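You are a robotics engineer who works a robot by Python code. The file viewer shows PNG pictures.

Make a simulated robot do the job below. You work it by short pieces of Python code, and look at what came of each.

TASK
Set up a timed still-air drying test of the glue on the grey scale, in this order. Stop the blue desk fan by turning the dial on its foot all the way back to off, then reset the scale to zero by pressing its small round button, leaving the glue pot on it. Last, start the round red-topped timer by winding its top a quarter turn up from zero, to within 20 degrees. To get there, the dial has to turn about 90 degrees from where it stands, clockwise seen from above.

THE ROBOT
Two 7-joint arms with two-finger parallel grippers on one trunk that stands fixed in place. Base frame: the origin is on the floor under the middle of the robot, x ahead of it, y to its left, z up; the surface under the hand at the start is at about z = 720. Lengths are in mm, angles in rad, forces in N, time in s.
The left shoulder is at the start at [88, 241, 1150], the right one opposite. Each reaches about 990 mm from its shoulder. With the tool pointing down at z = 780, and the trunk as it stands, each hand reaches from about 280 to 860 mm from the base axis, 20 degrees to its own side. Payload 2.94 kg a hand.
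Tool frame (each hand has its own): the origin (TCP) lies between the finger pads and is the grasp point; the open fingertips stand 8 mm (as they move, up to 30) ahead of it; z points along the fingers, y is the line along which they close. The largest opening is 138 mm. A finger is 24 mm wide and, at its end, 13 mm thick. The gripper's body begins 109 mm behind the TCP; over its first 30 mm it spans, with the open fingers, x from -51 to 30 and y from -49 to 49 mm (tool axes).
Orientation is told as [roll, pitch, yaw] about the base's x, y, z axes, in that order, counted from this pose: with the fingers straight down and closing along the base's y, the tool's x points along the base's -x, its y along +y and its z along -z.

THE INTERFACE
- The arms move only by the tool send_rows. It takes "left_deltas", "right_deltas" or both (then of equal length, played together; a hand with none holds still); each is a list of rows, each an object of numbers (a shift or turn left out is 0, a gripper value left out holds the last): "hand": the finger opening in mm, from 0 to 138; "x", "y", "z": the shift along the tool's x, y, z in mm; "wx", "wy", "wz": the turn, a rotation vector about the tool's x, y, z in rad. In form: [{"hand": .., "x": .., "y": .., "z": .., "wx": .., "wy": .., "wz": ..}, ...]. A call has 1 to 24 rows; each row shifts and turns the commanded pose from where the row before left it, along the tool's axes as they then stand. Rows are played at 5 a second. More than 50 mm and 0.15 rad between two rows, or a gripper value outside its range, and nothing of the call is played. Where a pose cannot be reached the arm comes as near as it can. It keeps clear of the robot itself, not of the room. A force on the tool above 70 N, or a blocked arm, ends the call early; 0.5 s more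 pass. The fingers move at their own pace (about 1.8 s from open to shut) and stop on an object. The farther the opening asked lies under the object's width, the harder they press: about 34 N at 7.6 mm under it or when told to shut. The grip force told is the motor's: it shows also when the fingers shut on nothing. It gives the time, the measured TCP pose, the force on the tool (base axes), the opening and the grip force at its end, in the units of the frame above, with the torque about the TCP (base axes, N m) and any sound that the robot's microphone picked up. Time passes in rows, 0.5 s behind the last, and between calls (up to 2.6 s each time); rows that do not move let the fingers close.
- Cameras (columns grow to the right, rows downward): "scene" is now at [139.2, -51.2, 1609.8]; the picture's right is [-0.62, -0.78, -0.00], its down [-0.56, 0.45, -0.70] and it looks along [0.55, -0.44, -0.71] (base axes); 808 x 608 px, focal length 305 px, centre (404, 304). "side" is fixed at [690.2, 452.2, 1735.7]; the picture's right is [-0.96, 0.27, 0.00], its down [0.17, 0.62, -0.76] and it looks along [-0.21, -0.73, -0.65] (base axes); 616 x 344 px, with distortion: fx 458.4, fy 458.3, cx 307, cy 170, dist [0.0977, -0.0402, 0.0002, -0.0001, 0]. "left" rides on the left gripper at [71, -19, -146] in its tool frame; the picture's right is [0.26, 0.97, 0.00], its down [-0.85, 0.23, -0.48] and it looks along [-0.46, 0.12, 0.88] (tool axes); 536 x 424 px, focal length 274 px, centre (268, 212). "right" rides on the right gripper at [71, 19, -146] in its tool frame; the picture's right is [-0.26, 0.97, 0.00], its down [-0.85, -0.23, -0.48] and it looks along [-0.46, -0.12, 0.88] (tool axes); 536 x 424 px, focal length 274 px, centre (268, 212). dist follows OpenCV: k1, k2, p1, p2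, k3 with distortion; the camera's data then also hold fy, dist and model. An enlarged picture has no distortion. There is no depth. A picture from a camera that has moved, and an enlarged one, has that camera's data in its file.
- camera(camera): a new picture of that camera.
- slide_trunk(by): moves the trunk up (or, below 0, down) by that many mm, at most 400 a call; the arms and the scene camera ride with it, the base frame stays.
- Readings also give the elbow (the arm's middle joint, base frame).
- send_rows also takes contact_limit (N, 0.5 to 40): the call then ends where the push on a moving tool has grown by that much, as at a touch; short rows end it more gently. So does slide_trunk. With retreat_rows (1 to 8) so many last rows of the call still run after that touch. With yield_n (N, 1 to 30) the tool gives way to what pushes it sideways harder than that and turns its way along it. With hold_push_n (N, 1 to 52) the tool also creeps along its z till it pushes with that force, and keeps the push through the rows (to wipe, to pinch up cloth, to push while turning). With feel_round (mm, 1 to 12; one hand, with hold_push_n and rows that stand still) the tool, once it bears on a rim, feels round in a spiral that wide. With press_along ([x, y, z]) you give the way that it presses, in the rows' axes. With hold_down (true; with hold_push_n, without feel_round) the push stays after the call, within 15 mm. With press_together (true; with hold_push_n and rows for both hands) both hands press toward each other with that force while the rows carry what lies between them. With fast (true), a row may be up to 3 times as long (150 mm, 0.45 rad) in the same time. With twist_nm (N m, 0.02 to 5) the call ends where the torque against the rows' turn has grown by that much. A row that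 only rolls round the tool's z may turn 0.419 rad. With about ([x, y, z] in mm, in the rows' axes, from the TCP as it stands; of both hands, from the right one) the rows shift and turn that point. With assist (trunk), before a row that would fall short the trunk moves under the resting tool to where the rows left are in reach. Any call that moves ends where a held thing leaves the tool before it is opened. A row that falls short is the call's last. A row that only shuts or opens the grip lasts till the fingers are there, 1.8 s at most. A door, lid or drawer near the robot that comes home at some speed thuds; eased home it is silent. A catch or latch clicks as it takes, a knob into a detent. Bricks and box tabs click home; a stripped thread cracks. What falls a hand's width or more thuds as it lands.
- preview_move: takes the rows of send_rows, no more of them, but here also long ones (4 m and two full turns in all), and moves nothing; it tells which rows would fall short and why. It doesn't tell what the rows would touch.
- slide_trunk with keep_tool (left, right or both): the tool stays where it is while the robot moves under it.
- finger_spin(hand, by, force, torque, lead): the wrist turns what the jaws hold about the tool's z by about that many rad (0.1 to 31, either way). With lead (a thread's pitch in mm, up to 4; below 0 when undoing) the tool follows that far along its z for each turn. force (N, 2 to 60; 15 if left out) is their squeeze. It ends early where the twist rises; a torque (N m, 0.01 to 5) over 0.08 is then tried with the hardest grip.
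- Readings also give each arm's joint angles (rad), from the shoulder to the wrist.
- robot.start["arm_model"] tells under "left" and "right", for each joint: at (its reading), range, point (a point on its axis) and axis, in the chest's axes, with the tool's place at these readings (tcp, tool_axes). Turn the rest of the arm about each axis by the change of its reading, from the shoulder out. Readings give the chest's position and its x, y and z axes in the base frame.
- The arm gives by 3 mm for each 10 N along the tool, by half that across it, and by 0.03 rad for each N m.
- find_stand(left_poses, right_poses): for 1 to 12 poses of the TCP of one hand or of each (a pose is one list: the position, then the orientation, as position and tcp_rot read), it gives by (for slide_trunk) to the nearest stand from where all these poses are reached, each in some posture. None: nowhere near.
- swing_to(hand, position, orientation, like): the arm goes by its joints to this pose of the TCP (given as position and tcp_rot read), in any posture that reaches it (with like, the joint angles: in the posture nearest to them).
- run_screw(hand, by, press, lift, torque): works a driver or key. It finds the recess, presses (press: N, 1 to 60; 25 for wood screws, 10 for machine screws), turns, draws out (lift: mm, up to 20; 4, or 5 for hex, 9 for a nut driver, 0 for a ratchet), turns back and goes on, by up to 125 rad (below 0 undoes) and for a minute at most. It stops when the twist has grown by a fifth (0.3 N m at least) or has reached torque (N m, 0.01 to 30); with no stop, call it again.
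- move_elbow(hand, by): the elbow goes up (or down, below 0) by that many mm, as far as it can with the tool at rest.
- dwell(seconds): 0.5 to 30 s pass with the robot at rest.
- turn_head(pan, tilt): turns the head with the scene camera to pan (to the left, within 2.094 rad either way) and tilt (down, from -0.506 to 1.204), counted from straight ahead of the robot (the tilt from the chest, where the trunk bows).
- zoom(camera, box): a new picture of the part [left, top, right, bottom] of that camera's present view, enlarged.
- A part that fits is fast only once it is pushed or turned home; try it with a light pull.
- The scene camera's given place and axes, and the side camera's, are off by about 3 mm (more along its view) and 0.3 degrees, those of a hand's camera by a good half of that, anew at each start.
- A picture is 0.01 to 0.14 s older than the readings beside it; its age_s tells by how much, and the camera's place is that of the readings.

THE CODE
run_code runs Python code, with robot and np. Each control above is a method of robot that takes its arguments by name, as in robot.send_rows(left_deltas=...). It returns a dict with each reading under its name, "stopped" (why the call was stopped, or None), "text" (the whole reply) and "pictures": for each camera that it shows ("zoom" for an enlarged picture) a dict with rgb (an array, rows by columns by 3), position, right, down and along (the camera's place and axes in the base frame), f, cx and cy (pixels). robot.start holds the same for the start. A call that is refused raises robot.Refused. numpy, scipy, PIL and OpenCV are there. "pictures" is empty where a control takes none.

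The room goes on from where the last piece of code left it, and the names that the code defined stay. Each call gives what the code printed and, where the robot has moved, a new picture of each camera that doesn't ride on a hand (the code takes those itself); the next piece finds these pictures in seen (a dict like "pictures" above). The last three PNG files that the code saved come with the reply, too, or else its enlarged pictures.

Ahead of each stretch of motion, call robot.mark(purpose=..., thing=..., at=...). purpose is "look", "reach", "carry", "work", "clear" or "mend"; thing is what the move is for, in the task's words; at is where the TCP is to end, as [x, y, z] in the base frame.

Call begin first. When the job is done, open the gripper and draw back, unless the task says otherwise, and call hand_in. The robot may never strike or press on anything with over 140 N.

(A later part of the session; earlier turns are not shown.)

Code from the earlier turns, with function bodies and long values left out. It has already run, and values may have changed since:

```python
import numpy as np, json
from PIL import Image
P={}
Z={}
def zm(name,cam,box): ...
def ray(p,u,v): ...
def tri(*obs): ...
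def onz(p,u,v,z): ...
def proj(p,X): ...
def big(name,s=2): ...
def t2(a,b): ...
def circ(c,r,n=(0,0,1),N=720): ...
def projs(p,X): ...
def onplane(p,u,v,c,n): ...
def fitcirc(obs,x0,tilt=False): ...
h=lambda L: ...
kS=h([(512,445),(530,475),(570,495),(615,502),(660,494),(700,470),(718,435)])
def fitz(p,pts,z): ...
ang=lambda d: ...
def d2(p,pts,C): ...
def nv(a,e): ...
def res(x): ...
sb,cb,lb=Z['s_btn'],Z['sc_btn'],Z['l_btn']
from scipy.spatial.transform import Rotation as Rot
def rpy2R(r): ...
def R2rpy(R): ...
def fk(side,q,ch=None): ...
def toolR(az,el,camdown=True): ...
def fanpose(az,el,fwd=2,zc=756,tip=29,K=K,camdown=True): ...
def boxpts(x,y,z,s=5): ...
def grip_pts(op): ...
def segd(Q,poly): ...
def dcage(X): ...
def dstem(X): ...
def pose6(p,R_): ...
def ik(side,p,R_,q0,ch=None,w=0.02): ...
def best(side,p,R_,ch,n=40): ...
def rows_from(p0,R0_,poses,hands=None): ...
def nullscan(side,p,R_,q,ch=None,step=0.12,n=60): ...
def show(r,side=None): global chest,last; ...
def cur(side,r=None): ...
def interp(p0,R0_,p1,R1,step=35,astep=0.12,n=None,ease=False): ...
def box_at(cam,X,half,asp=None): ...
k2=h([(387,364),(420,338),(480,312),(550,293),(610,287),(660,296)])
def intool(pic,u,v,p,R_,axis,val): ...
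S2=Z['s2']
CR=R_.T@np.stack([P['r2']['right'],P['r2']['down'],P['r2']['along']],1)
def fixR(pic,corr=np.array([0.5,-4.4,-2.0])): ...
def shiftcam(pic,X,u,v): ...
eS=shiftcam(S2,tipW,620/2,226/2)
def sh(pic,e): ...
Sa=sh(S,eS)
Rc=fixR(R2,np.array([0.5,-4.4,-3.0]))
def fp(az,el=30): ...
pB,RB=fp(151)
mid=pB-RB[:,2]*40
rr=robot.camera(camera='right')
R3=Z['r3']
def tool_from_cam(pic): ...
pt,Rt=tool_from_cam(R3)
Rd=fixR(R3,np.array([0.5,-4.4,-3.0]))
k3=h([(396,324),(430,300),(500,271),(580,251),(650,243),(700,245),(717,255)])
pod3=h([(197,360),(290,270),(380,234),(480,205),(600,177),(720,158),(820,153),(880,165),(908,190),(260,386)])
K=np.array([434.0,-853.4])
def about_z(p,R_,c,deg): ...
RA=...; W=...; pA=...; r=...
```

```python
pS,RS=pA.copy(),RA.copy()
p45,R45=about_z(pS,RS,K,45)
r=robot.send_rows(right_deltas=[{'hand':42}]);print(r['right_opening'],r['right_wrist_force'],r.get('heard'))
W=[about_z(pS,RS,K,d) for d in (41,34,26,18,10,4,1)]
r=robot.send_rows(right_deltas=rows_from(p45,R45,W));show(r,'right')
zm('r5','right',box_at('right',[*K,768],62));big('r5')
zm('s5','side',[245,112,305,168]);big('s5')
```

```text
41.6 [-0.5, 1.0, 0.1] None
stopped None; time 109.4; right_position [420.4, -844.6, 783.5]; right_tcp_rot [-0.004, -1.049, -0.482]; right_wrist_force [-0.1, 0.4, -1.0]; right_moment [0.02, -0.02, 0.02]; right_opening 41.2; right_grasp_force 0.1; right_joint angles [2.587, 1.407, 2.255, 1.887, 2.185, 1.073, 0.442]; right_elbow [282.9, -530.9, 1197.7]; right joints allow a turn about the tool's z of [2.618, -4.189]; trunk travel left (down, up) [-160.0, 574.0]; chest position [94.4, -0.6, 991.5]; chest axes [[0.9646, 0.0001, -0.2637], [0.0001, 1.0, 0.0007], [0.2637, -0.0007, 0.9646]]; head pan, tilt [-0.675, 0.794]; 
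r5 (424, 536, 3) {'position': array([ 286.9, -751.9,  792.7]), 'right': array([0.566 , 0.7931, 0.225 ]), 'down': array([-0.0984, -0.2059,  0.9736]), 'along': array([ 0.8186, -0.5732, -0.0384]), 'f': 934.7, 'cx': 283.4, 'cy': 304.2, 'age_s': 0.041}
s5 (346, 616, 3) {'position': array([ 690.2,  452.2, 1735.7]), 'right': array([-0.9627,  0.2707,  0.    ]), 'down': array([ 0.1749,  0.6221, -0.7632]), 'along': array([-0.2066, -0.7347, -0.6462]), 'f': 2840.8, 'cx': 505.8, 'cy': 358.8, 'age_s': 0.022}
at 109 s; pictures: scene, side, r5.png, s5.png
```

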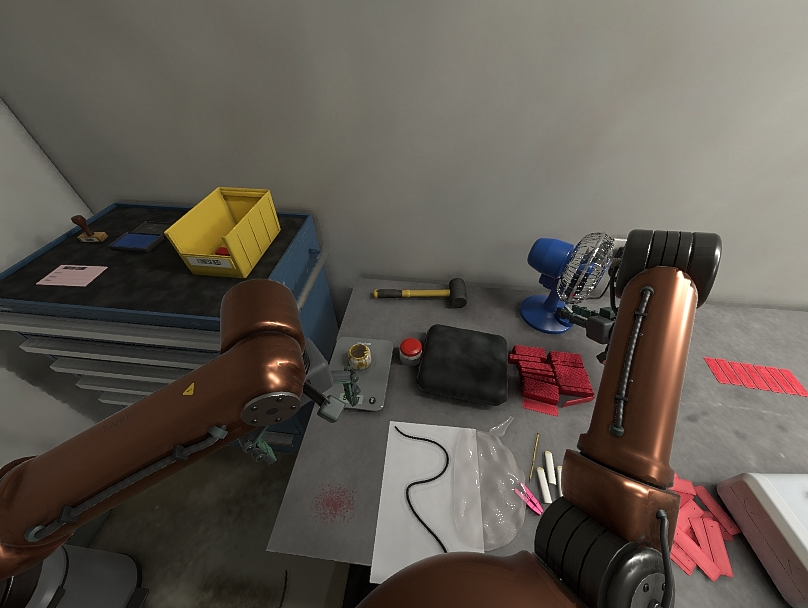

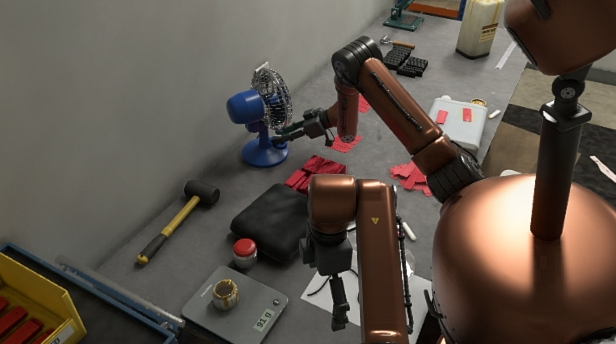

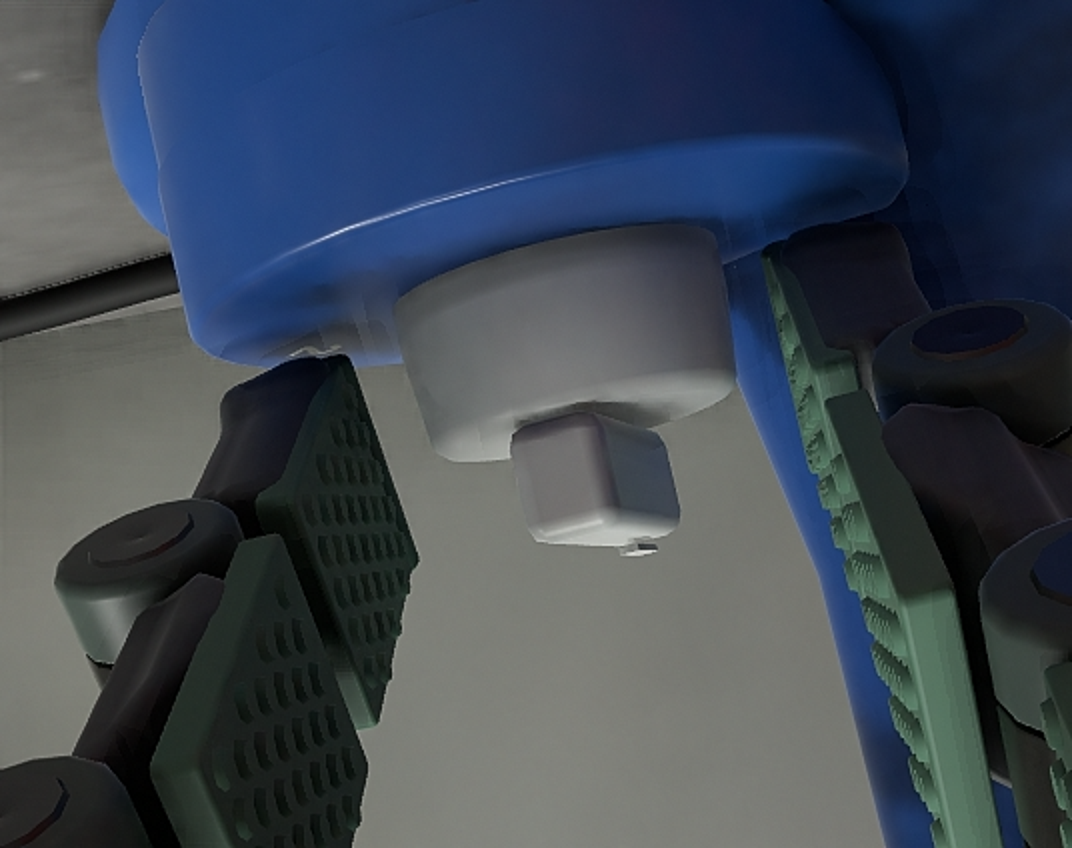

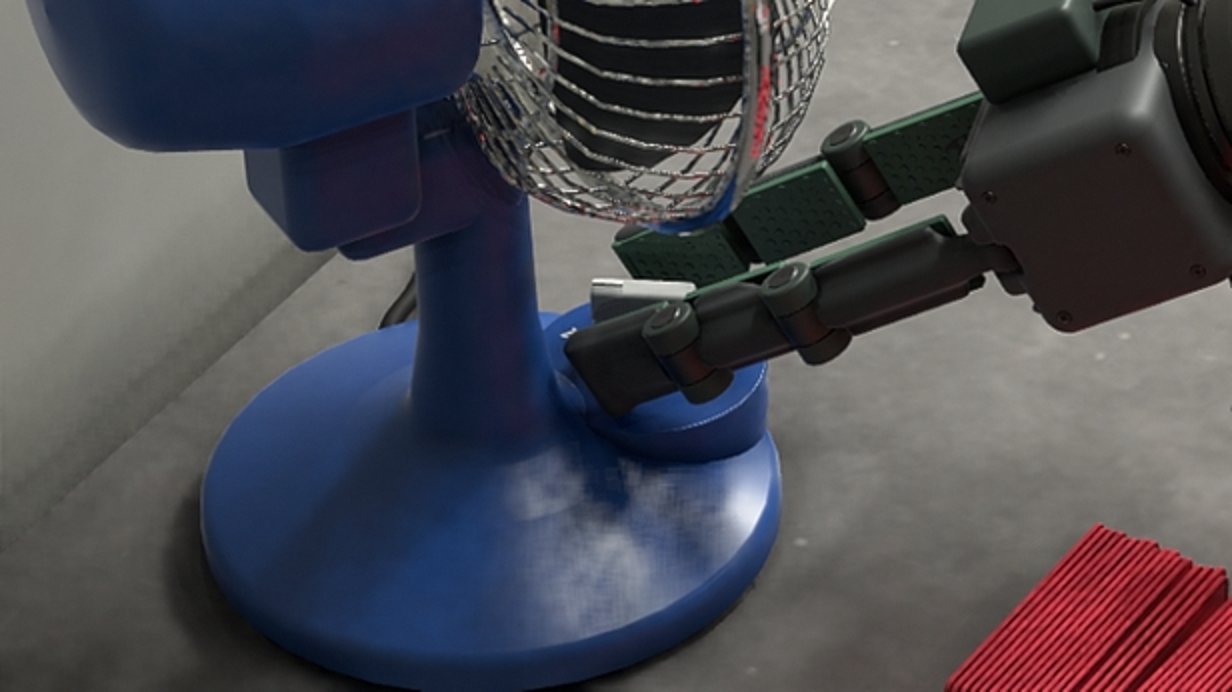

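```python
r=robot.send_rows(right_deltas=[{'hand':23}]);show(r,'right')
pA,RA=cur('right')
K2=pA[:2]+Rot.from_euler('z',1,degrees=True).as_matrix()[:2,:2]@np.array([14.3,-8.5]);print(K2)
if 26<r['right_opening']<34:
    W=[about_z(pA,RA,K2,d) for d in np.cumsum([2,4,4,4,4,4,3,3,2,2,1.5,1.5,1.5,1.5,1.5,1.5,1.5,1.5])]
    r=robot.send_rows(right_deltas=rows_from(pA,RA,W),twist_nm=0.25);show(r,'right')
    print('turned',np.degrees(r['right_tcp_rot'][2]-R2rpy(RA)[2]))
zm('r6','right',box_at('right',[*K,768],62));big('r6')
zm('s6','side',[245,112,305,168]);big('s6')
```

```text
stopped None; time 110.6; right_position [419.9, -843.9, 783.5]; right_tcp_rot [-0.004, -1.052, -0.48]; right_wrist_force [1.7, 1.8, -0.2]; right_mean force [0.31, 1.27, 0.26]; right_moment [0.02, 0.0, 0.02]; right_opening 31.2; right_grasp_force 33.6; right_joint angles [2.587, 1.407, 2.253, 1.887, 2.182, 1.075, 0.443]; right_elbow [282.9, -530.9, 1197.7]; right joints allow a turn about the tool's z of [2.618, -4.189]; trunk travel left (down, up) [-160.0, 574.0]; chest position [94.6, -0.5, 991.5]; chest axes [[0.9646, 0.0004, -0.2639], [-0.0002, 1.0, 0.0007], [0.2639, -0.0006, 0.9646]]; head pan, tilt [-0.675, 0.794]; 
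[ 434.3461675 -852.149136 ]
stopped stopped in row 15 (right hand): the torque grew by the amount asked; the commanded pose is now the measured one; time 114.0; right_position [418.4, -854.7, 782.4]; right_tcp_rot [0.002, -1.047, 0.142]; right_wrist_force [0.4, 2.5, -2.5]; right_moment [-0.01, -0.09, 0.02]; right_opening 31.2; right_grasp_force 33.4; right_joint angles [2.428, 1.752, 2.374, 1.264, 1.344, 1.339, 0.684]; right_elbow [191.2, -596.5, 1121.0]; right joints allow a turn about the tool's z of [2.269, -3.665]; trunk travel left (down, up) [-162.0, 572.0]; chest position [92.5, -1.7, 998.4]; chest axes [[0.9663, 0.0001, -0.2573], [0.0001, 1.0, 0.0008], [0.2573, -0.0009, 0.9663]]; head pan, tilt [-0.675, 0.794]; heard click; stopped in row 15 (right hand) the torque grew by the amount asked; the commanded pose is now the measured one; 
turned 35.6379748571372
r6 (424, 536, 3) {'position': array([ 256.4, -857.2,  794.3]), 'right': array([-0.0067,  0.9735,  0.2287]), 'down': array([ 0.0489, -0.2281,  0.9724]), 'along': array([ 0.9988,  0.0177, -0.046 ]), 'f': 934.7, 'cx': 286.8, 'cy': 307.6, 'age_s': 0.037}
s6 (346, 616, 3) {'position': array([ 690.2,  452.2, 1735.7]), 'right': array([-0.9627,  0.2707,  0.    ]), 'down': array([ 0.1749,  0.6221, -0.7632]), 'along': array([-0.2066, -0.7347, -0.6462]), 'f': 2840.8, 'cx': 505.8, 'cy': 358.8, 'age_s': 0.051}
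at 114 s; pictures: scene, side, r6.png, s6.png
```

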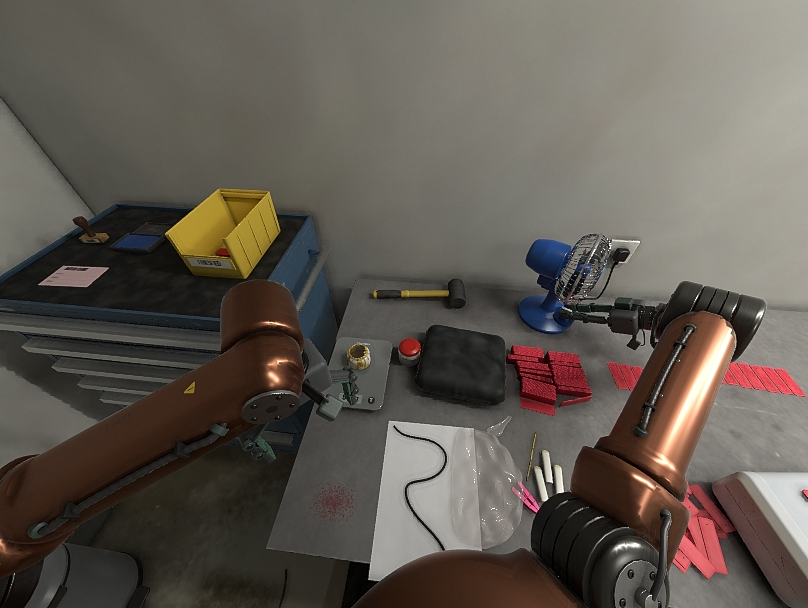

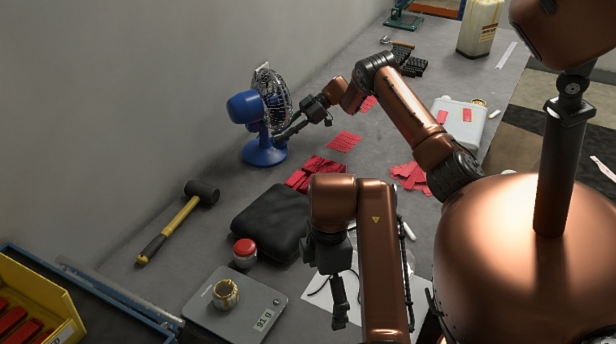

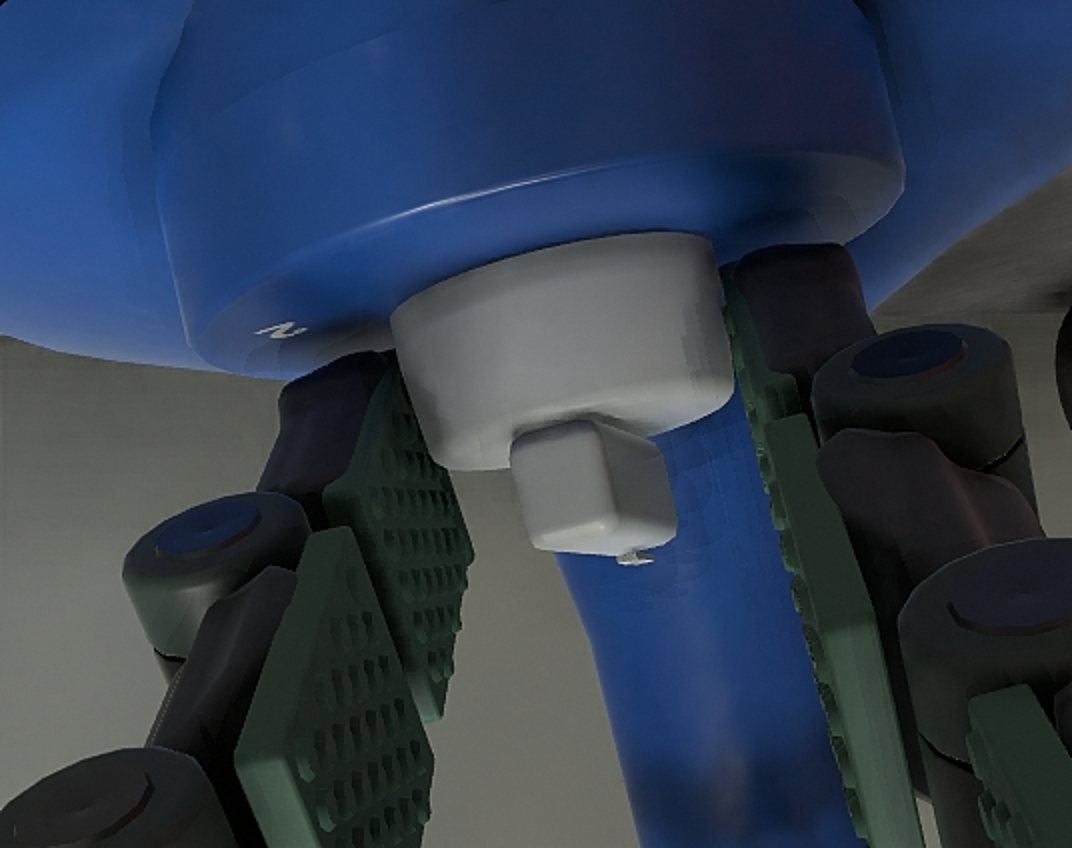

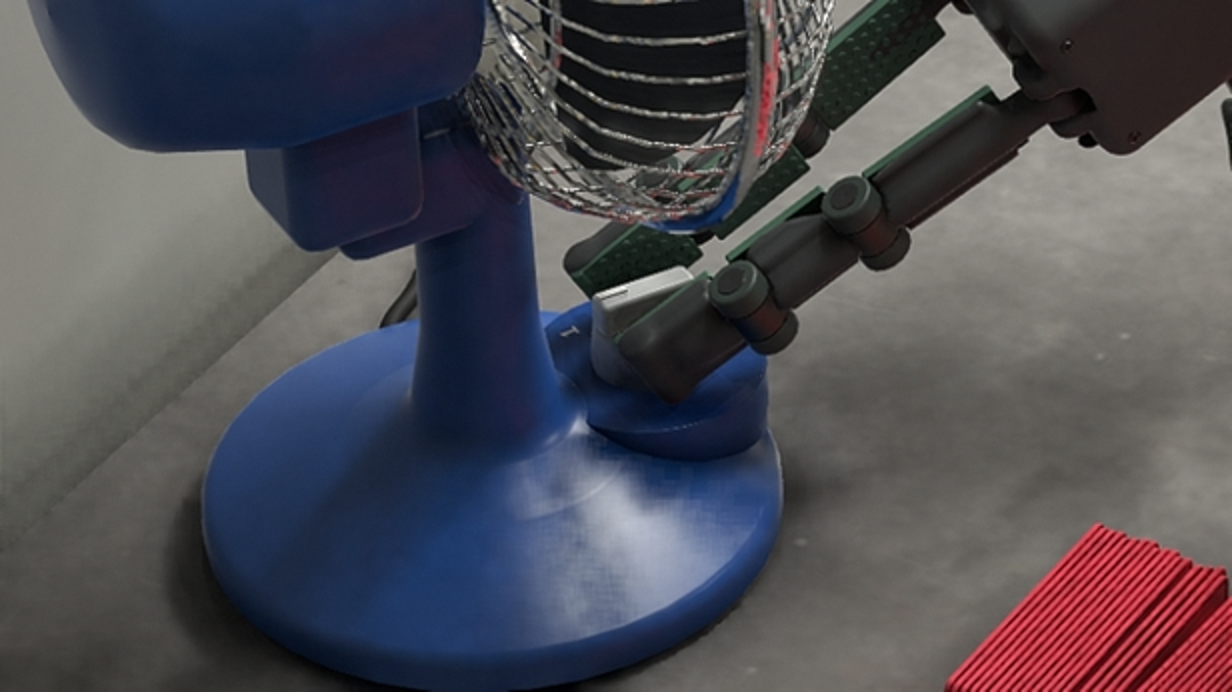

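```python
ims=[]
for i in range(6):
    z=robot.zoom(camera='side',box=[245,62,300,135])['pictures']['zoom']['rgb'];ims.append(z[:,150:470].astype(float))
import cv2
bl=[cv2.GaussianBlur(a,(0,0),2) for a in ims]
print([int((np.abs(a-b).max(2)>20).sum()) for a,b in zip(bl[:-1],bl[1:])])
Image.fromarray(np.vstack([np.hstack(ims[:3]),np.hstack(ims[3:])]).astype('uint8')).save('blades.png')
```

```text
[0, 0, 0, 0, 0]
at 114 s; pictures: blades.png
```

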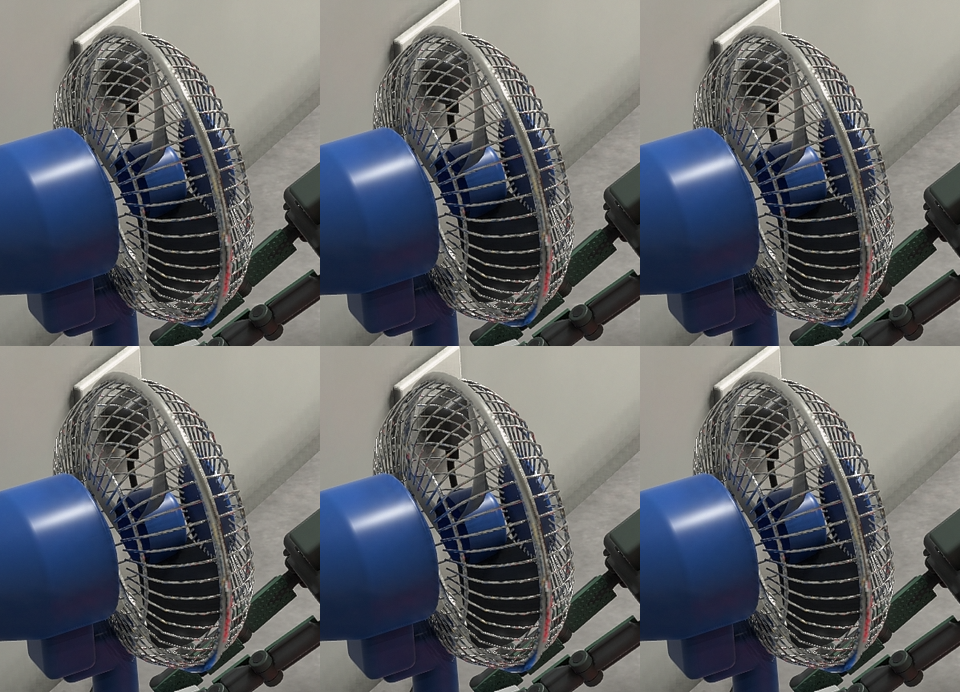

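```python
blade0=ims[0]
T0=np.array([633.5,-380.])
def down(yaw):return rpy2R([0,0,np.radians(yaw)])
pA,RA=cur('right');qA=np.array(last['right_joint angles'])
pR=pA-RA[:,2]*100
for yaw0 in (90,-90):
    q=qA.copy();print('yaw0',yaw0)
    via=np.array([340,-680,900.]);Rg=down(yaw0);Rm=interp(pR,RA,via,Rg,n=3)[0][1]
    Wp=interp(pA,RA,pR,RA,n=2)+interp(pR,RA,via,Rm,n=4)+interp(via,Rm,np.array([*T0,880]),Rg,n=8)+[(np.array([*T0,790]),down(yaw0-d)) for d in (0,30,60,90)]
    for p_,R_ in Wp:
        q,e,a,pts=ik('right',p_,R_,q);print('  ',p_.round(),q.round(2),round(e,1),pts[3].round())
    print(robot.preview_move(right_deltas=rows_from(pA,RA,Wp))['text'])
pL,RL=cur('left');B=np.array([583.5,-213.5,740])
print(robot.preview_move(left_deltas=rows_from(pL,RL,[(B+[0,0,80],down(0)),(B+[0,0,22],down(0))]))['text'])
zm('s_b2','side',[266,293,286,311])
zm('sc_case','scene',[390,315,470,405])
```

```text
yaw0 90
   [ 376. -861.  807.] [2.41 1.72 2.22 1.27 1.42 1.49 0.67] 0.0 [ 199. -593. 1129.]
   [ 333. -867.  832.] [2.38 1.72 2.1  1.25 1.47 1.64 0.67] 0.0 [ 197. -594. 1129.]
   [ 335. -820.  849.] [2.39 1.55 1.96 1.45 1.47 1.71 0.49] 0.0 [ 244. -570. 1161.]
   [ 336. -774.  866.] [2.41 1.4  1.86 1.63 1.42 1.76 0.33] 0.0 [ 285. -541. 1187.]
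   [ 338. -727.  883.] [2.42 1.25 1.78 1.79 1.36 1.77 0.18] 0.0 [ 320. -506. 1210.]
   [ 340. -680.  900.] [2.44 1.1  1.71 1.93 1.28 1.77 0.04] 0.0 [ 352. -464. 1230.]
   [ 377. -642.  898.] [ 2.42  0.94  1.75  2.03  1.28  1.7  -0.  ] 0.0 [ 388. -415. 1236.]
   [ 413. -605.  895.] [ 2.41  0.77  1.79  2.1   1.28  1.64 -0.03] 0.0 [ 418. -359. 1237.]
   [ 450. -568.  892.] [ 2.4   0.61  1.84  2.14  1.29  1.6  -0.02] 0.0 [ 440. -301. 1231.]
   [ 487. -530.  890.] [2.39 0.44 1.88 2.15 1.3  1.56 0.01] 0.0 [ 454. -242. 1220.]
   [ 523. -492.  888.] [2.38 0.29 1.92 2.13 1.3  1.53 0.06] 0.0 [ 459. -186. 1204.]
   [ 560. -455.  885.] [2.37 0.16 1.95 2.08 1.29 1.51 0.12] 0.0 [ 458. -139. 1185.]
   [ 597. -418.  882.] [2.35 0.04 1.97 1.99 1.27 1.51 0.19] 0.0 [ 453. -100. 1164.]
   [ 634. -380.  880.] [ 2.33 -0.05  1.98  1.88  1.24  1.52  0.27] 0.0 [ 448.  -73. 1145.]
   [ 634. -380.  790.] [ 2.22 -0.09  2.08  1.94  1.39  1.41  0.23] 0.0 [ 462.  -69. 1098.]
   [ 634. -380.  790.] [ 2.2  -0.1   2.06  1.94  1.41  1.43  0.75] 0.0 [ 462.  -67. 1090.]
   [ 634. -380.  790.] [ 2.18 -0.11  2.03  1.94  1.42  1.45  1.27] 0.0 [ 463.  -66. 1083.]
   [ 634. -380.  790.] [ 2.16 -0.12  2.01  1.94  1.43  1.47  1.79] 0.0 [ 464.  -65. 1076.]
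every row is in reach
yaw0 -90
   [ 376. -861.  807.] [2.41 1.72 2.22 1.27 1.42 1.49 0.67] 0.0 [ 199. -593. 1129.]
   [ 333. -867.  832.] [2.38 1.72 2.1  1.25 1.47 1.64 0.67] 0.0 [ 197. -594. 1129.]
   [ 335. -820.  849.] [2.41 1.48 1.93 1.61 1.59 1.66 0.65] 0.0 [ 263. -558. 1174.]
   [ 336. -774.  866.] [2.43 1.29 1.84 1.89 1.64 1.65 0.7 ] 0.0 [ 311. -515. 1205.]
   [ 338. -727.  883.] [2.44 1.11 1.78 2.11 1.66 1.62 0.78] 0.0 [ 352. -466. 1227.]
   [ 340. -680.  900.] [2.43 0.93 1.71 2.29 1.65 1.6  0.91] 0.0 [ 387. -410. 1241.]
   [ 377. -642.  898.] [2.41 0.72 1.77 2.4  1.7  1.5  1.14] 0.0 [ 425. -340. 1237.]
   [ 413. -605.  895.] [2.38 0.51 1.82 2.46 1.72 1.42 1.42] 0.0 [ 450. -266. 1223.]
   [ 450. -568.  892.] [2.37 0.31 1.85 2.46 1.69 1.35 1.74] 0.0 [ 460. -195. 1204.]
   [ 487. -530.  890.] [2.36 0.15 1.87 2.42 1.61 1.32 2.09] 0.0 [ 459. -138. 1183.]
   [ 523. -492.  888.] [2.34 0.03 1.88 2.33 1.5  1.33 2.45] 0.0 [ 453.  -98. 1162.]
   [ 560. -455.  885.] [ 2.32 -0.04  1.89  2.21  1.4   1.39  2.79] 0.0 [ 450.  -75. 1145.]
   [ 597. -418.  882.] [ 1.8  -0.11  1.35  2.08  1.56  2.01  3.  ] 5.3 [ 484. -102.  968.]
   [ 634. -380.  880.] [ 1.89 -0.11  1.44  2.05  1.5   2.01  3.  ] 45.3 [482. -92. 996.]
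   [ 634. -380.  790.] [ 2.19 -0.1   2.07  2.13  1.57  1.43  3.  ] 38.1 [ 464.  -69. 1088.]
   [ 634. -380.  790.] [2.55 0.24 2.57 2.36 1.85 0.84 3.  ] 76.0 [ 428. -146. 1237.]
   [ 634. -380.  790.] [2.73 0.55 2.57 2.5  2.01 0.69 3.  ] 142.7 [ 377. -248. 1309.]
   [ 634. -380.  790.] [2.97 0.99 2.57 2.5  2.32 0.39 3.  ] 200.6 [ 282. -398. 1330.]
right hand would fall short: row 13, 14, 15, 16, 17, 18 (row 13: the arm would meet the other arm; short by 39.0 mm and 0.122 rad; another posture of the arm reaches the last pose; with assist the robot looks for a place from which the rows are in reach)
every row is in reach
s_b2 (346, 616, 3) {'position': array([ 690.2,  452.2, 1735.7]), 'right': array([-0.9627,  0.2707,  0.    ]), 'down': array([ 0.1749,  0.6221, -0.7632]), 'along': array([-0.2066, -0.7347, -0.6462]), 'f': 7323.1, 'cx': 798.8, 'cy': -1918.7, 'age_s': 0.051}
sc_case (608, 808, 3) {'position': array([ 246.2,  -51.9, 1465.5]), 'right': array([-6.252e-01, -7.805e-01, -3.000e-04]), 'down': array([-0.5566,  0.4462, -0.7008]), 'along': array([ 0.5471, -0.438 , -0.7134]), 'f': 2060.5, 'cx': 228.4, 'cy': -74.3, 'age_s': 0.029}
at 114 s; pictures: scene, side, s_b2.png, sc_case.png
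```

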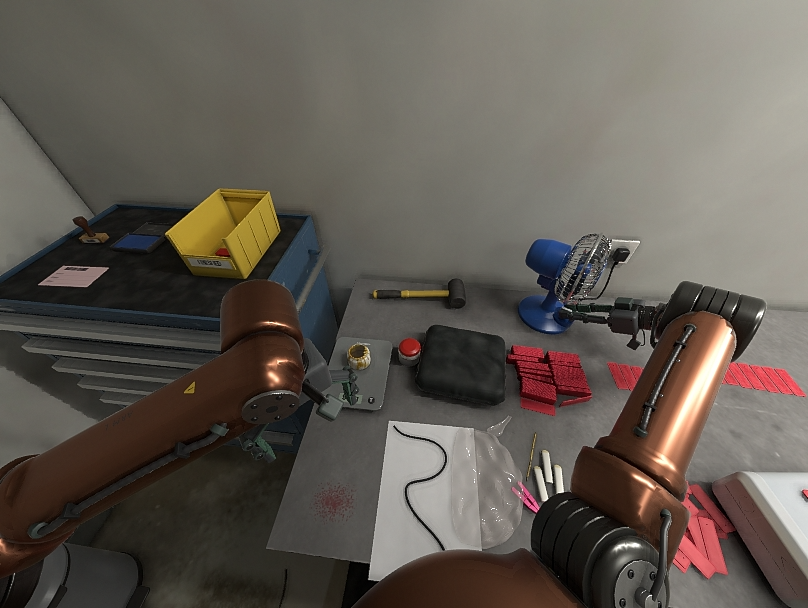

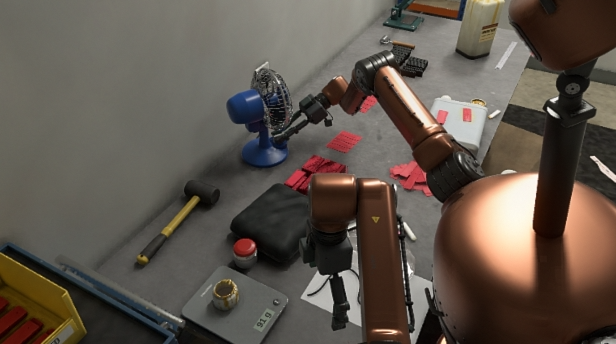

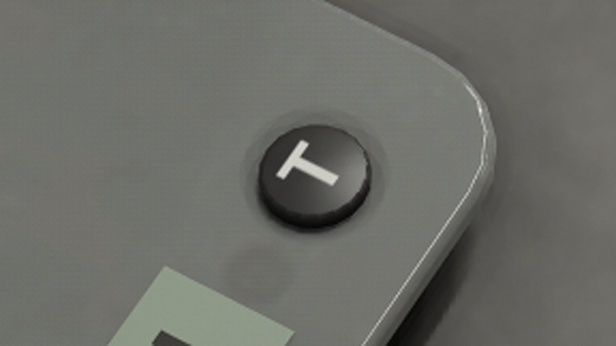

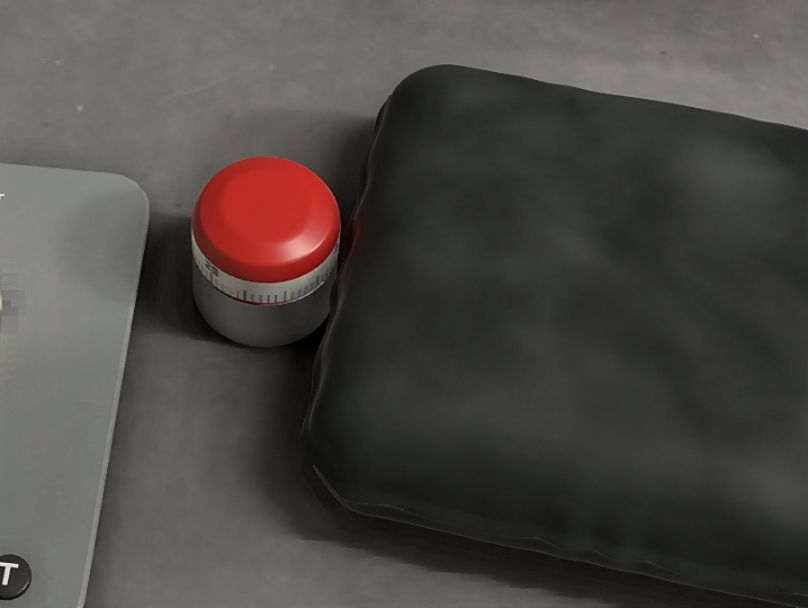

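```python
pA,RA=cur('right');pR=pA-RA[:,2]*120
robot.mark(purpose='clear',thing='dial on the foot of the blue desk fan',at=[float(x) for x in pR])
rows=[{'hand':46}]+[{'z':-d} for d in (10,22,30,30,20,8)]
r=robot.send_rows(right_deltas=rows);show(r,'right')
z=robot.zoom(camera='side',box=[245,62,300,135])['pictures']['zoom']['rgb'];blade1=z[:,150:470].astype(float)
Image.fromarray(np.hstack([blade0,blade1]).astype('uint8')).save('blades.png')
zm('s7','side',[255,122,300,152]);big('s7')
S7=Z['s7']
P['r7']=robot.camera(camera='right')['pictures']['right'];Image.fromarray(P['r7']['rgb']).resize((1072,848),Image.BICUBIC).save('r7.png')
```

```text
stopped None; time 116.1; right_position [316.9, -869.7, 845.8]; right_tcp_rot [0.002, -1.045, 0.141]; right_wrist_force [-0.7, 0.3, -0.6]; right_moment [-0.01, 0.0, -0.04]; right_opening 45.6; right_grasp_force 0.0; right_joint angles [2.461, 1.726, 1.979, 1.234, 1.471, 1.682, 0.682]; right_elbow [193.1, -592.0, 1127.9]; right joints allow a turn about the tool's z of [2.269, -3.665]; trunk travel left (down, up) [-162.0, 572.0]; chest position [94.2, -1.1, 994.0]; chest axes [[0.9657, 0.0003, -0.2597], [0.0, 1.0, 0.0009], [0.2597, -0.0008, 0.9657]]; head pan, tilt [-0.675, 0.794]; 
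s7 (346, 616, 3) {'position': array([ 690.2,  452.2, 1735.7]), 'right': array([-0.9627,  0.2707,  0.    ]), 'down': array([ 0.1749,  0.6221, -0.7632]), 'along': array([-0.2066, -0.7347, -0.6462]), 'f': 5300.9, 'cx': 648.4, 'cy': 554.5, 'age_s': 0.035}
at 116 s; pictures: scene, side, blades.png, s7.png, r7.png
```

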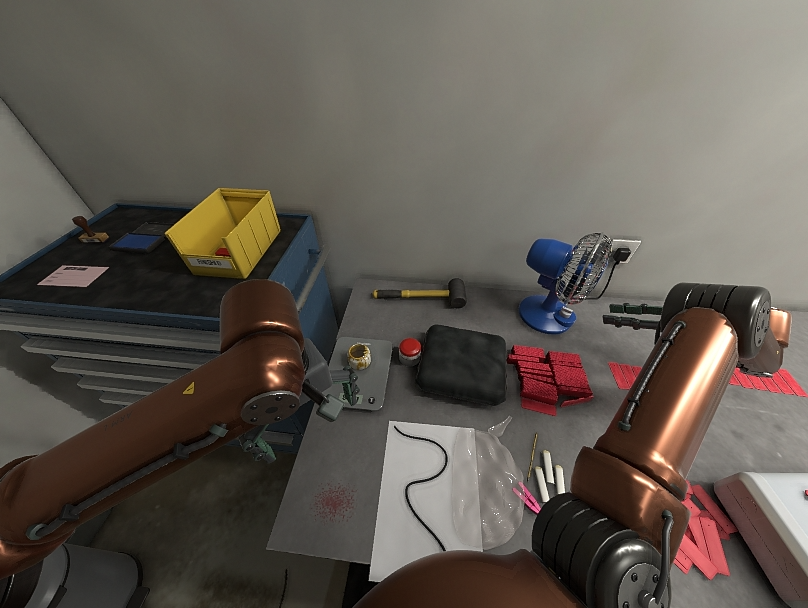

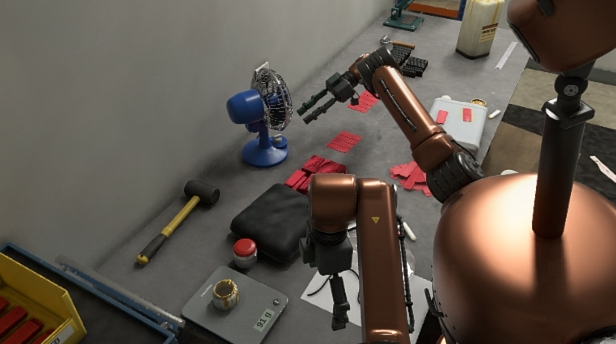

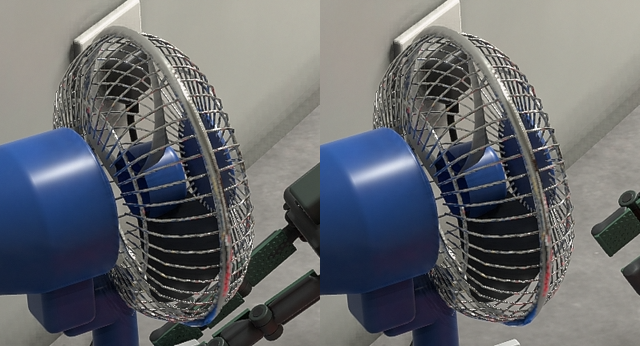

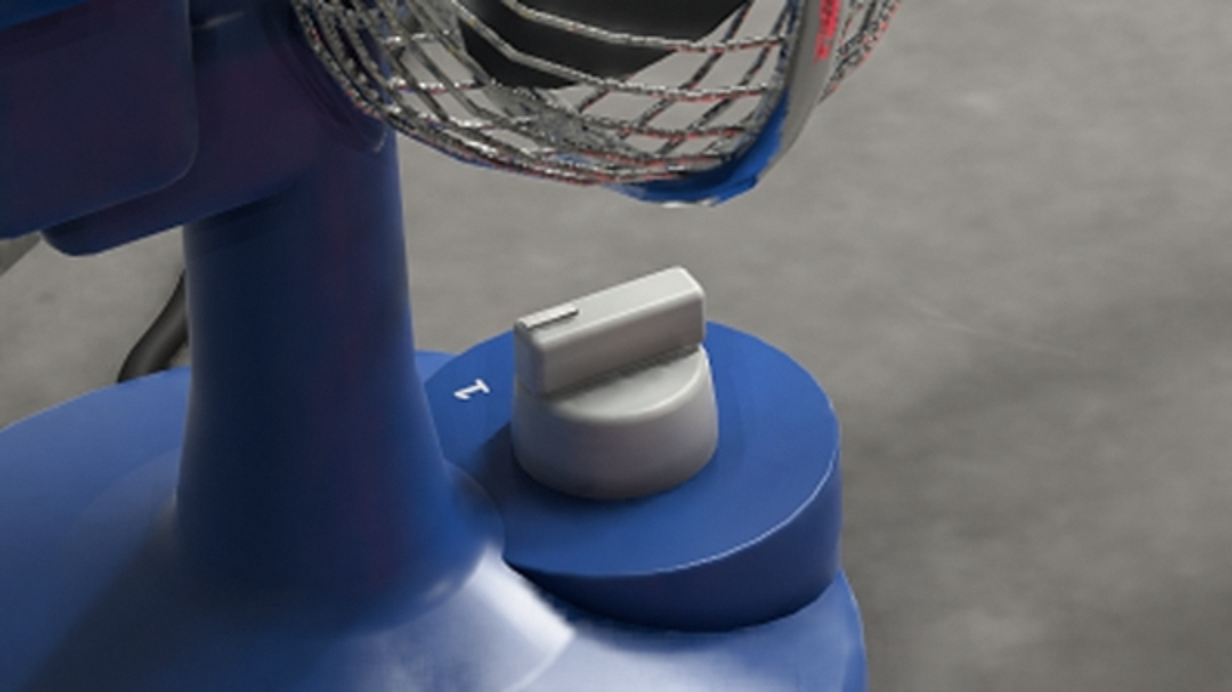

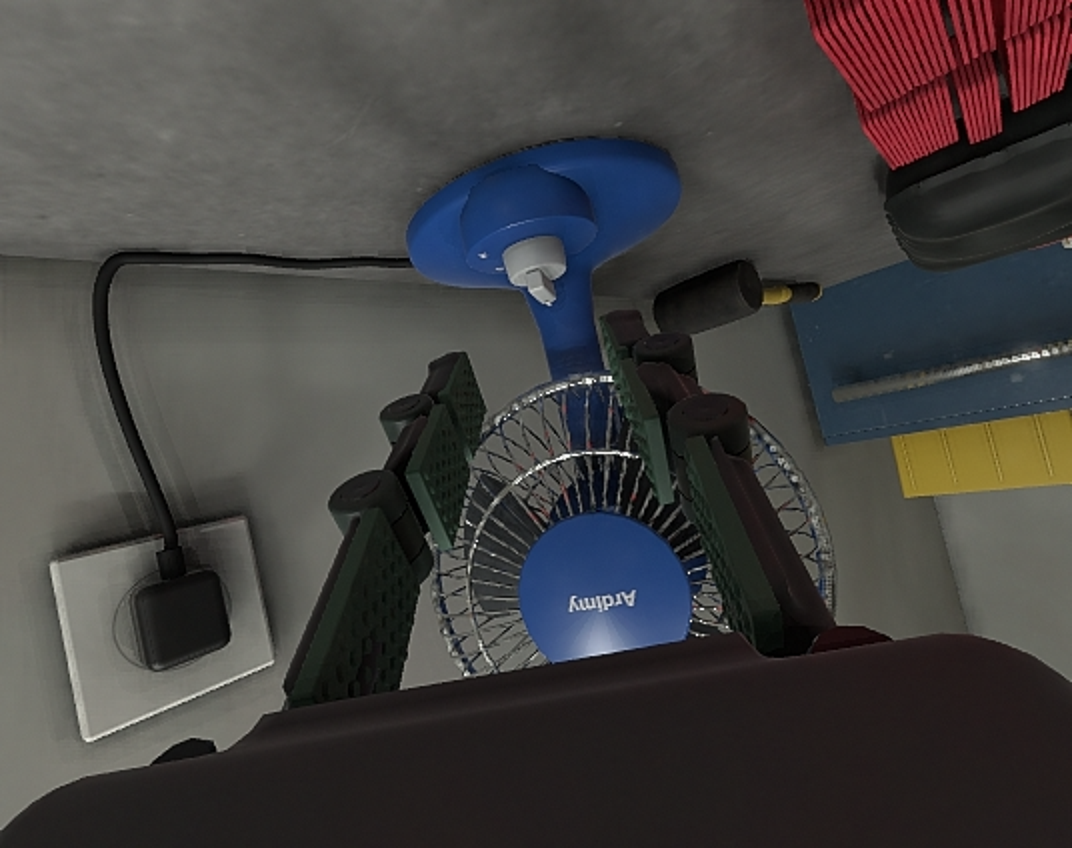

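```python
print('pointer',ang(onz(S7,520/2,323/2,781)-onz(S7,680/2,266/2,781)))
B=np.array([584,-214.,740])
zm('l1','left',box_at('left',B,30))
pL,RL=cur('left');goal=B+[0,0,30+40]
robot.mark(purpose='reach',thing='small round button of the grey scale',at=[float(x) for x in B+[0,0,30]])
W=interp(pL,RL,goal,down(0),n=10,ease=True)
r=robot.send_rows(left_deltas=rows_from(pL,RL,W,[0]*10));show(r,'left')
zm('l2','left',box_at('left',B+[0,0,12],50));big('l2')
zm('s8','side',[240,262,312,320]);big('s8')
```

```text
pointer 16.4
l1 (424, 536, 3) {'position': array([ 434.5,  -79.9, 1107. ]), 'right': array([-2.639e-01,  9.645e-01,  8.000e-04]), 'down': array([0.846 , 0.231 , 0.4807]), 'along': array([ 0.4635,  0.1275, -0.8768]), 'f': 1931.0, 'cx': 1142.5, 'cy': 635.2, 'age_s': 0.051}
stopped None; time 119.4; left_position [584.3, -213.8, 807.7]; left_tcp_rot [0.002, 0.001, 0.0]; left_wrist_force [0.1, -0.3, 0.5]; left_moment [0.03, -0.02, 0.02]; left_opening 0.0; left_grasp_force 26.1; left_joint angles [1.995, 0.225, -1.272, 1.41, 1.689, -1.587, 1.607]; left_elbow [499.9, 133.9, 1055.4]; left joints allow a turn about the tool's z of [4.538, -1.396]; trunk travel left (down, up) [-162.0, 572.0]; chest position [94.6, -0.9, 992.5]; chest axes [[0.9652, 0.0003, -0.2614], [0.0, 1.0, 0.0011], [0.2614, -0.0011, 0.9652]]; head pan, tilt [-0.675, 0.794]; 
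l2 (424, 536, 3) {'position': array([ 512.4, -232. ,  952.9]), 'right': array([-0.2638,  0.9645,  0.0022]), 'down': array([0.8483, 0.2309, 0.4765]), 'along': array([ 0.4591,  0.1277, -0.8791]), 'f': 1160.9, 'cx': 280.7, 'cy': 381.6, 'age_s': 0.025}
s8 (346, 616, 3) {'position': array([ 690.2,  452.2, 1735.7]), 'right': array([-0.9627,  0.2707,  0.    ]), 'down': array([ 0.1749,  0.6221, -0.7632]), 'along': array([-0.2066, -0.7347, -0.6462]), 'f': 2784.8, 'cx': 495.0, 'cy': -555.9, 'age_s': 0.043}
at 119 s; pictures: scene, side, l1.png, l2.png, s8.png
```

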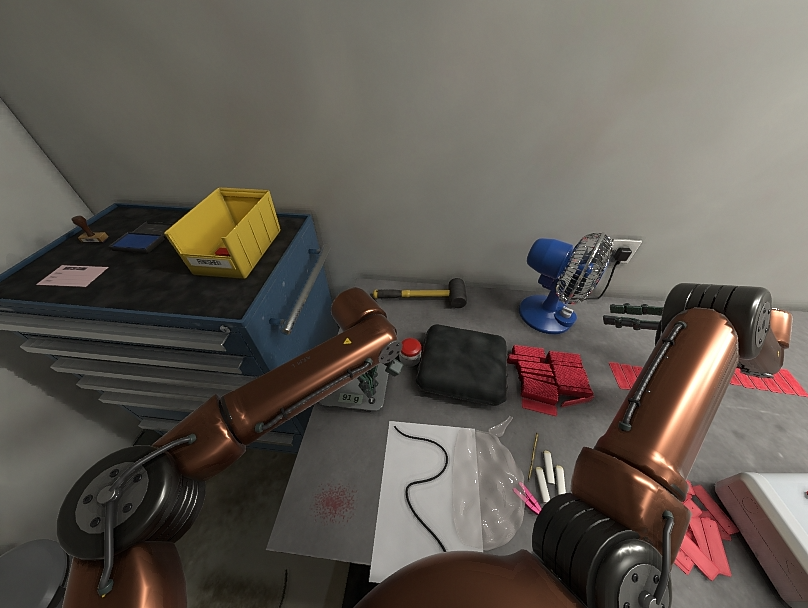

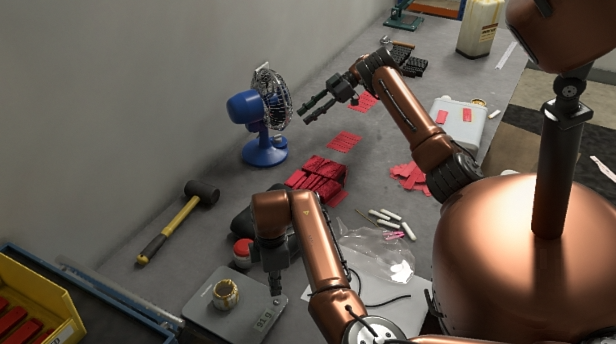

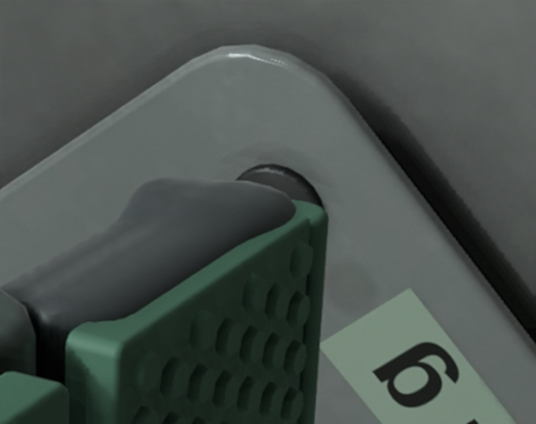

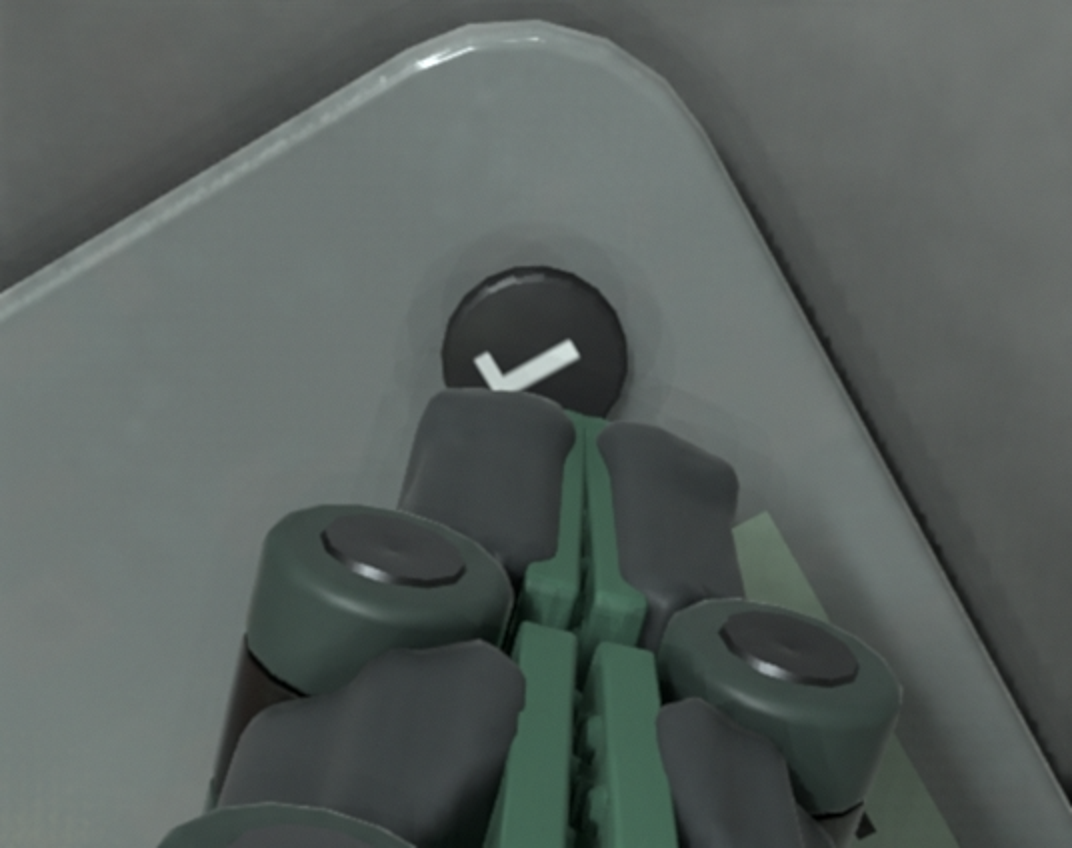

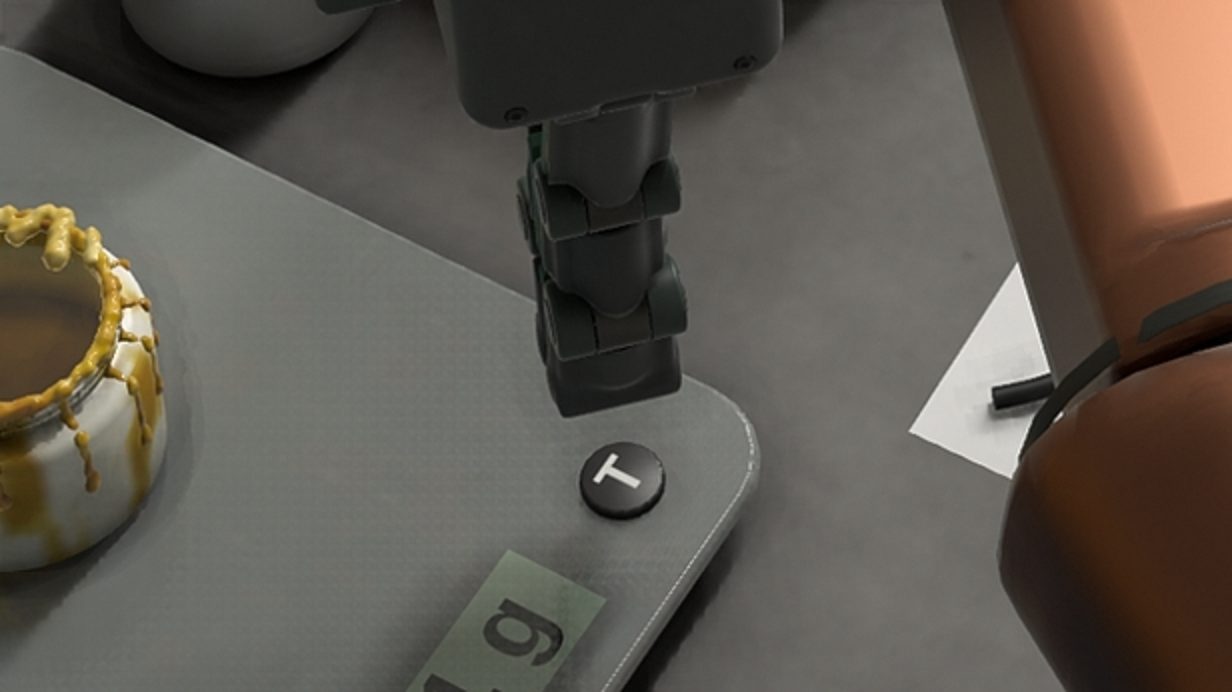

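```python
L2=Z['l2'];S8=Z['s8'];pL,RL=cur('left')
print('tip edge in tool',intool(L2,587/2,416/2,pL,RL,0,12))
for z in (738,740,742,744):print(z,onz(L2,535/2,358/2,z),onz(S8,623/2,476/2,z))
print(tri((L2,535/2,358/2),(S8,623/2,476/2)),tri((L2,535/2,358/2),(lb,496/2,212/2)),tri((L2,767/2,512/2),(Z['l1'],411,289),(lb,612/2,282/2),(S8,607/2,600/2)))
print('side: tip edge', intool(S8,563/2,416/2,pL,RL,2,29),intool(S8,681/2,391/2,pL,RL,2,29))
```

```text
tip edge in tool [12.   0.6 27.6]
738 [ 582.5 -214.9  738. ] [ 582.4 -212.2  738. ]
740 [ 581.9 -215.1  740. ] [ 582.6 -210.8  740. ]
742 [ 581.2 -215.2  742. ] [ 582.9 -209.5  742. ]
744 [ 580.6 -215.4  744. ] [ 583.1 -208.2  744. ]
(array([ 582.7, -214.4,  735.4]), [0.7, 0.7]) (array([ 584.4, -214.6,  733. ]), [0.3, 0.3]) (array([ 592.8, -187.2,  735. ]), [0.7, 0.8, 0.6, 1.2])
side: tip edge [-11.1  11.8  29. ] [13.1 12.5 29. ]
at 119 s; pictures: none, as the robot has not moved
```

```python
robot.mark(purpose='work',thing='small round button of the grey scale',at=[582.5,-214.5,765.])
r=robot.send_rows(left_deltas=[{'x':0.9,'y':-0.4,'z':12},{'x':0.7,'y':-0.3,'z':14},{'z':7}]);show(r,'left')
rows=[{'z':1.3}]*14+[{'z':-8},{'z':-18}]
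r=robot.send_rows(left_deltas=rows,contact_limit=6,retreat_rows=2);show(r,'left')
zm('s9','side',[200,262,312,335]);big('s9')
```

```text
stopped None; time 120.5; left_position [580.9, -214.9, 776.3]; left_tcp_rot [0.002, 0.001, 0.0]; left_wrist_force [-0.3, -0.5, 0.1]; left_moment [0.01, -0.01, 0.01]; left_opening 0.0; left_grasp_force 25.6; left_joint angles [1.953, 0.209, -1.304, 1.421, 1.649, -1.552, 1.616]; left_elbow [498.6, 134.1, 1033.1]; left joints allow a turn about the tool's z of [4.538, -1.396]; trunk travel left (down, up) [-162.0, 572.0]; chest position [94.6, -0.8, 992.6]; chest axes [[0.9652, 0.0003, -0.2613], [0.0, 1.0, 0.0011], [0.2613, -0.001, 0.9652]]; head pan, tilt [-0.675, 0.794]; 
stopped None; time 124.2; left_position [581.8, -215.4, 789.4]; left_tcp_rot [0.002, 0.001, 0.0]; left_wrist_force [0.4, -0.5, 0.3]; left_moment [0.01, 0.01, 0.03]; left_opening 0.0; left_grasp_force 25.4; left_joint angles [1.963, 0.215, -1.281, 1.421, 1.658, -1.574, 1.618]; left_elbow [501.3, 136.9, 1040.8]; left joints allow a turn about the tool's z of [4.538, -1.396]; a touch in row 12; it went on from row 15 ; trunk travel left (down, up) [-161.0, 573.0]; chest position [94.6, -0.9, 992.5]; chest axes [[0.9652, 0.0002, -0.2614], [0.0001, 1.0, 0.0011], [0.2614, -0.0011, 0.9652]]; head pan, tilt [-0.675, 0.794]; heard click; 
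s9 (346, 616, 3) {'position': array([ 690.2,  452.2, 1735.7]), 'right': array([-0.9627,  0.2707,  0.    ]), 'down': array([ 0.1749,  0.6221, -0.7632]), 'along': array([-0.2066, -0.7347, -0.6462]), 'f': 2209.2, 'cx': 551.4, 'cy': -439.5, 'age_s': 0.028}
at 124 s; pictures: scene, side, s9.png
```

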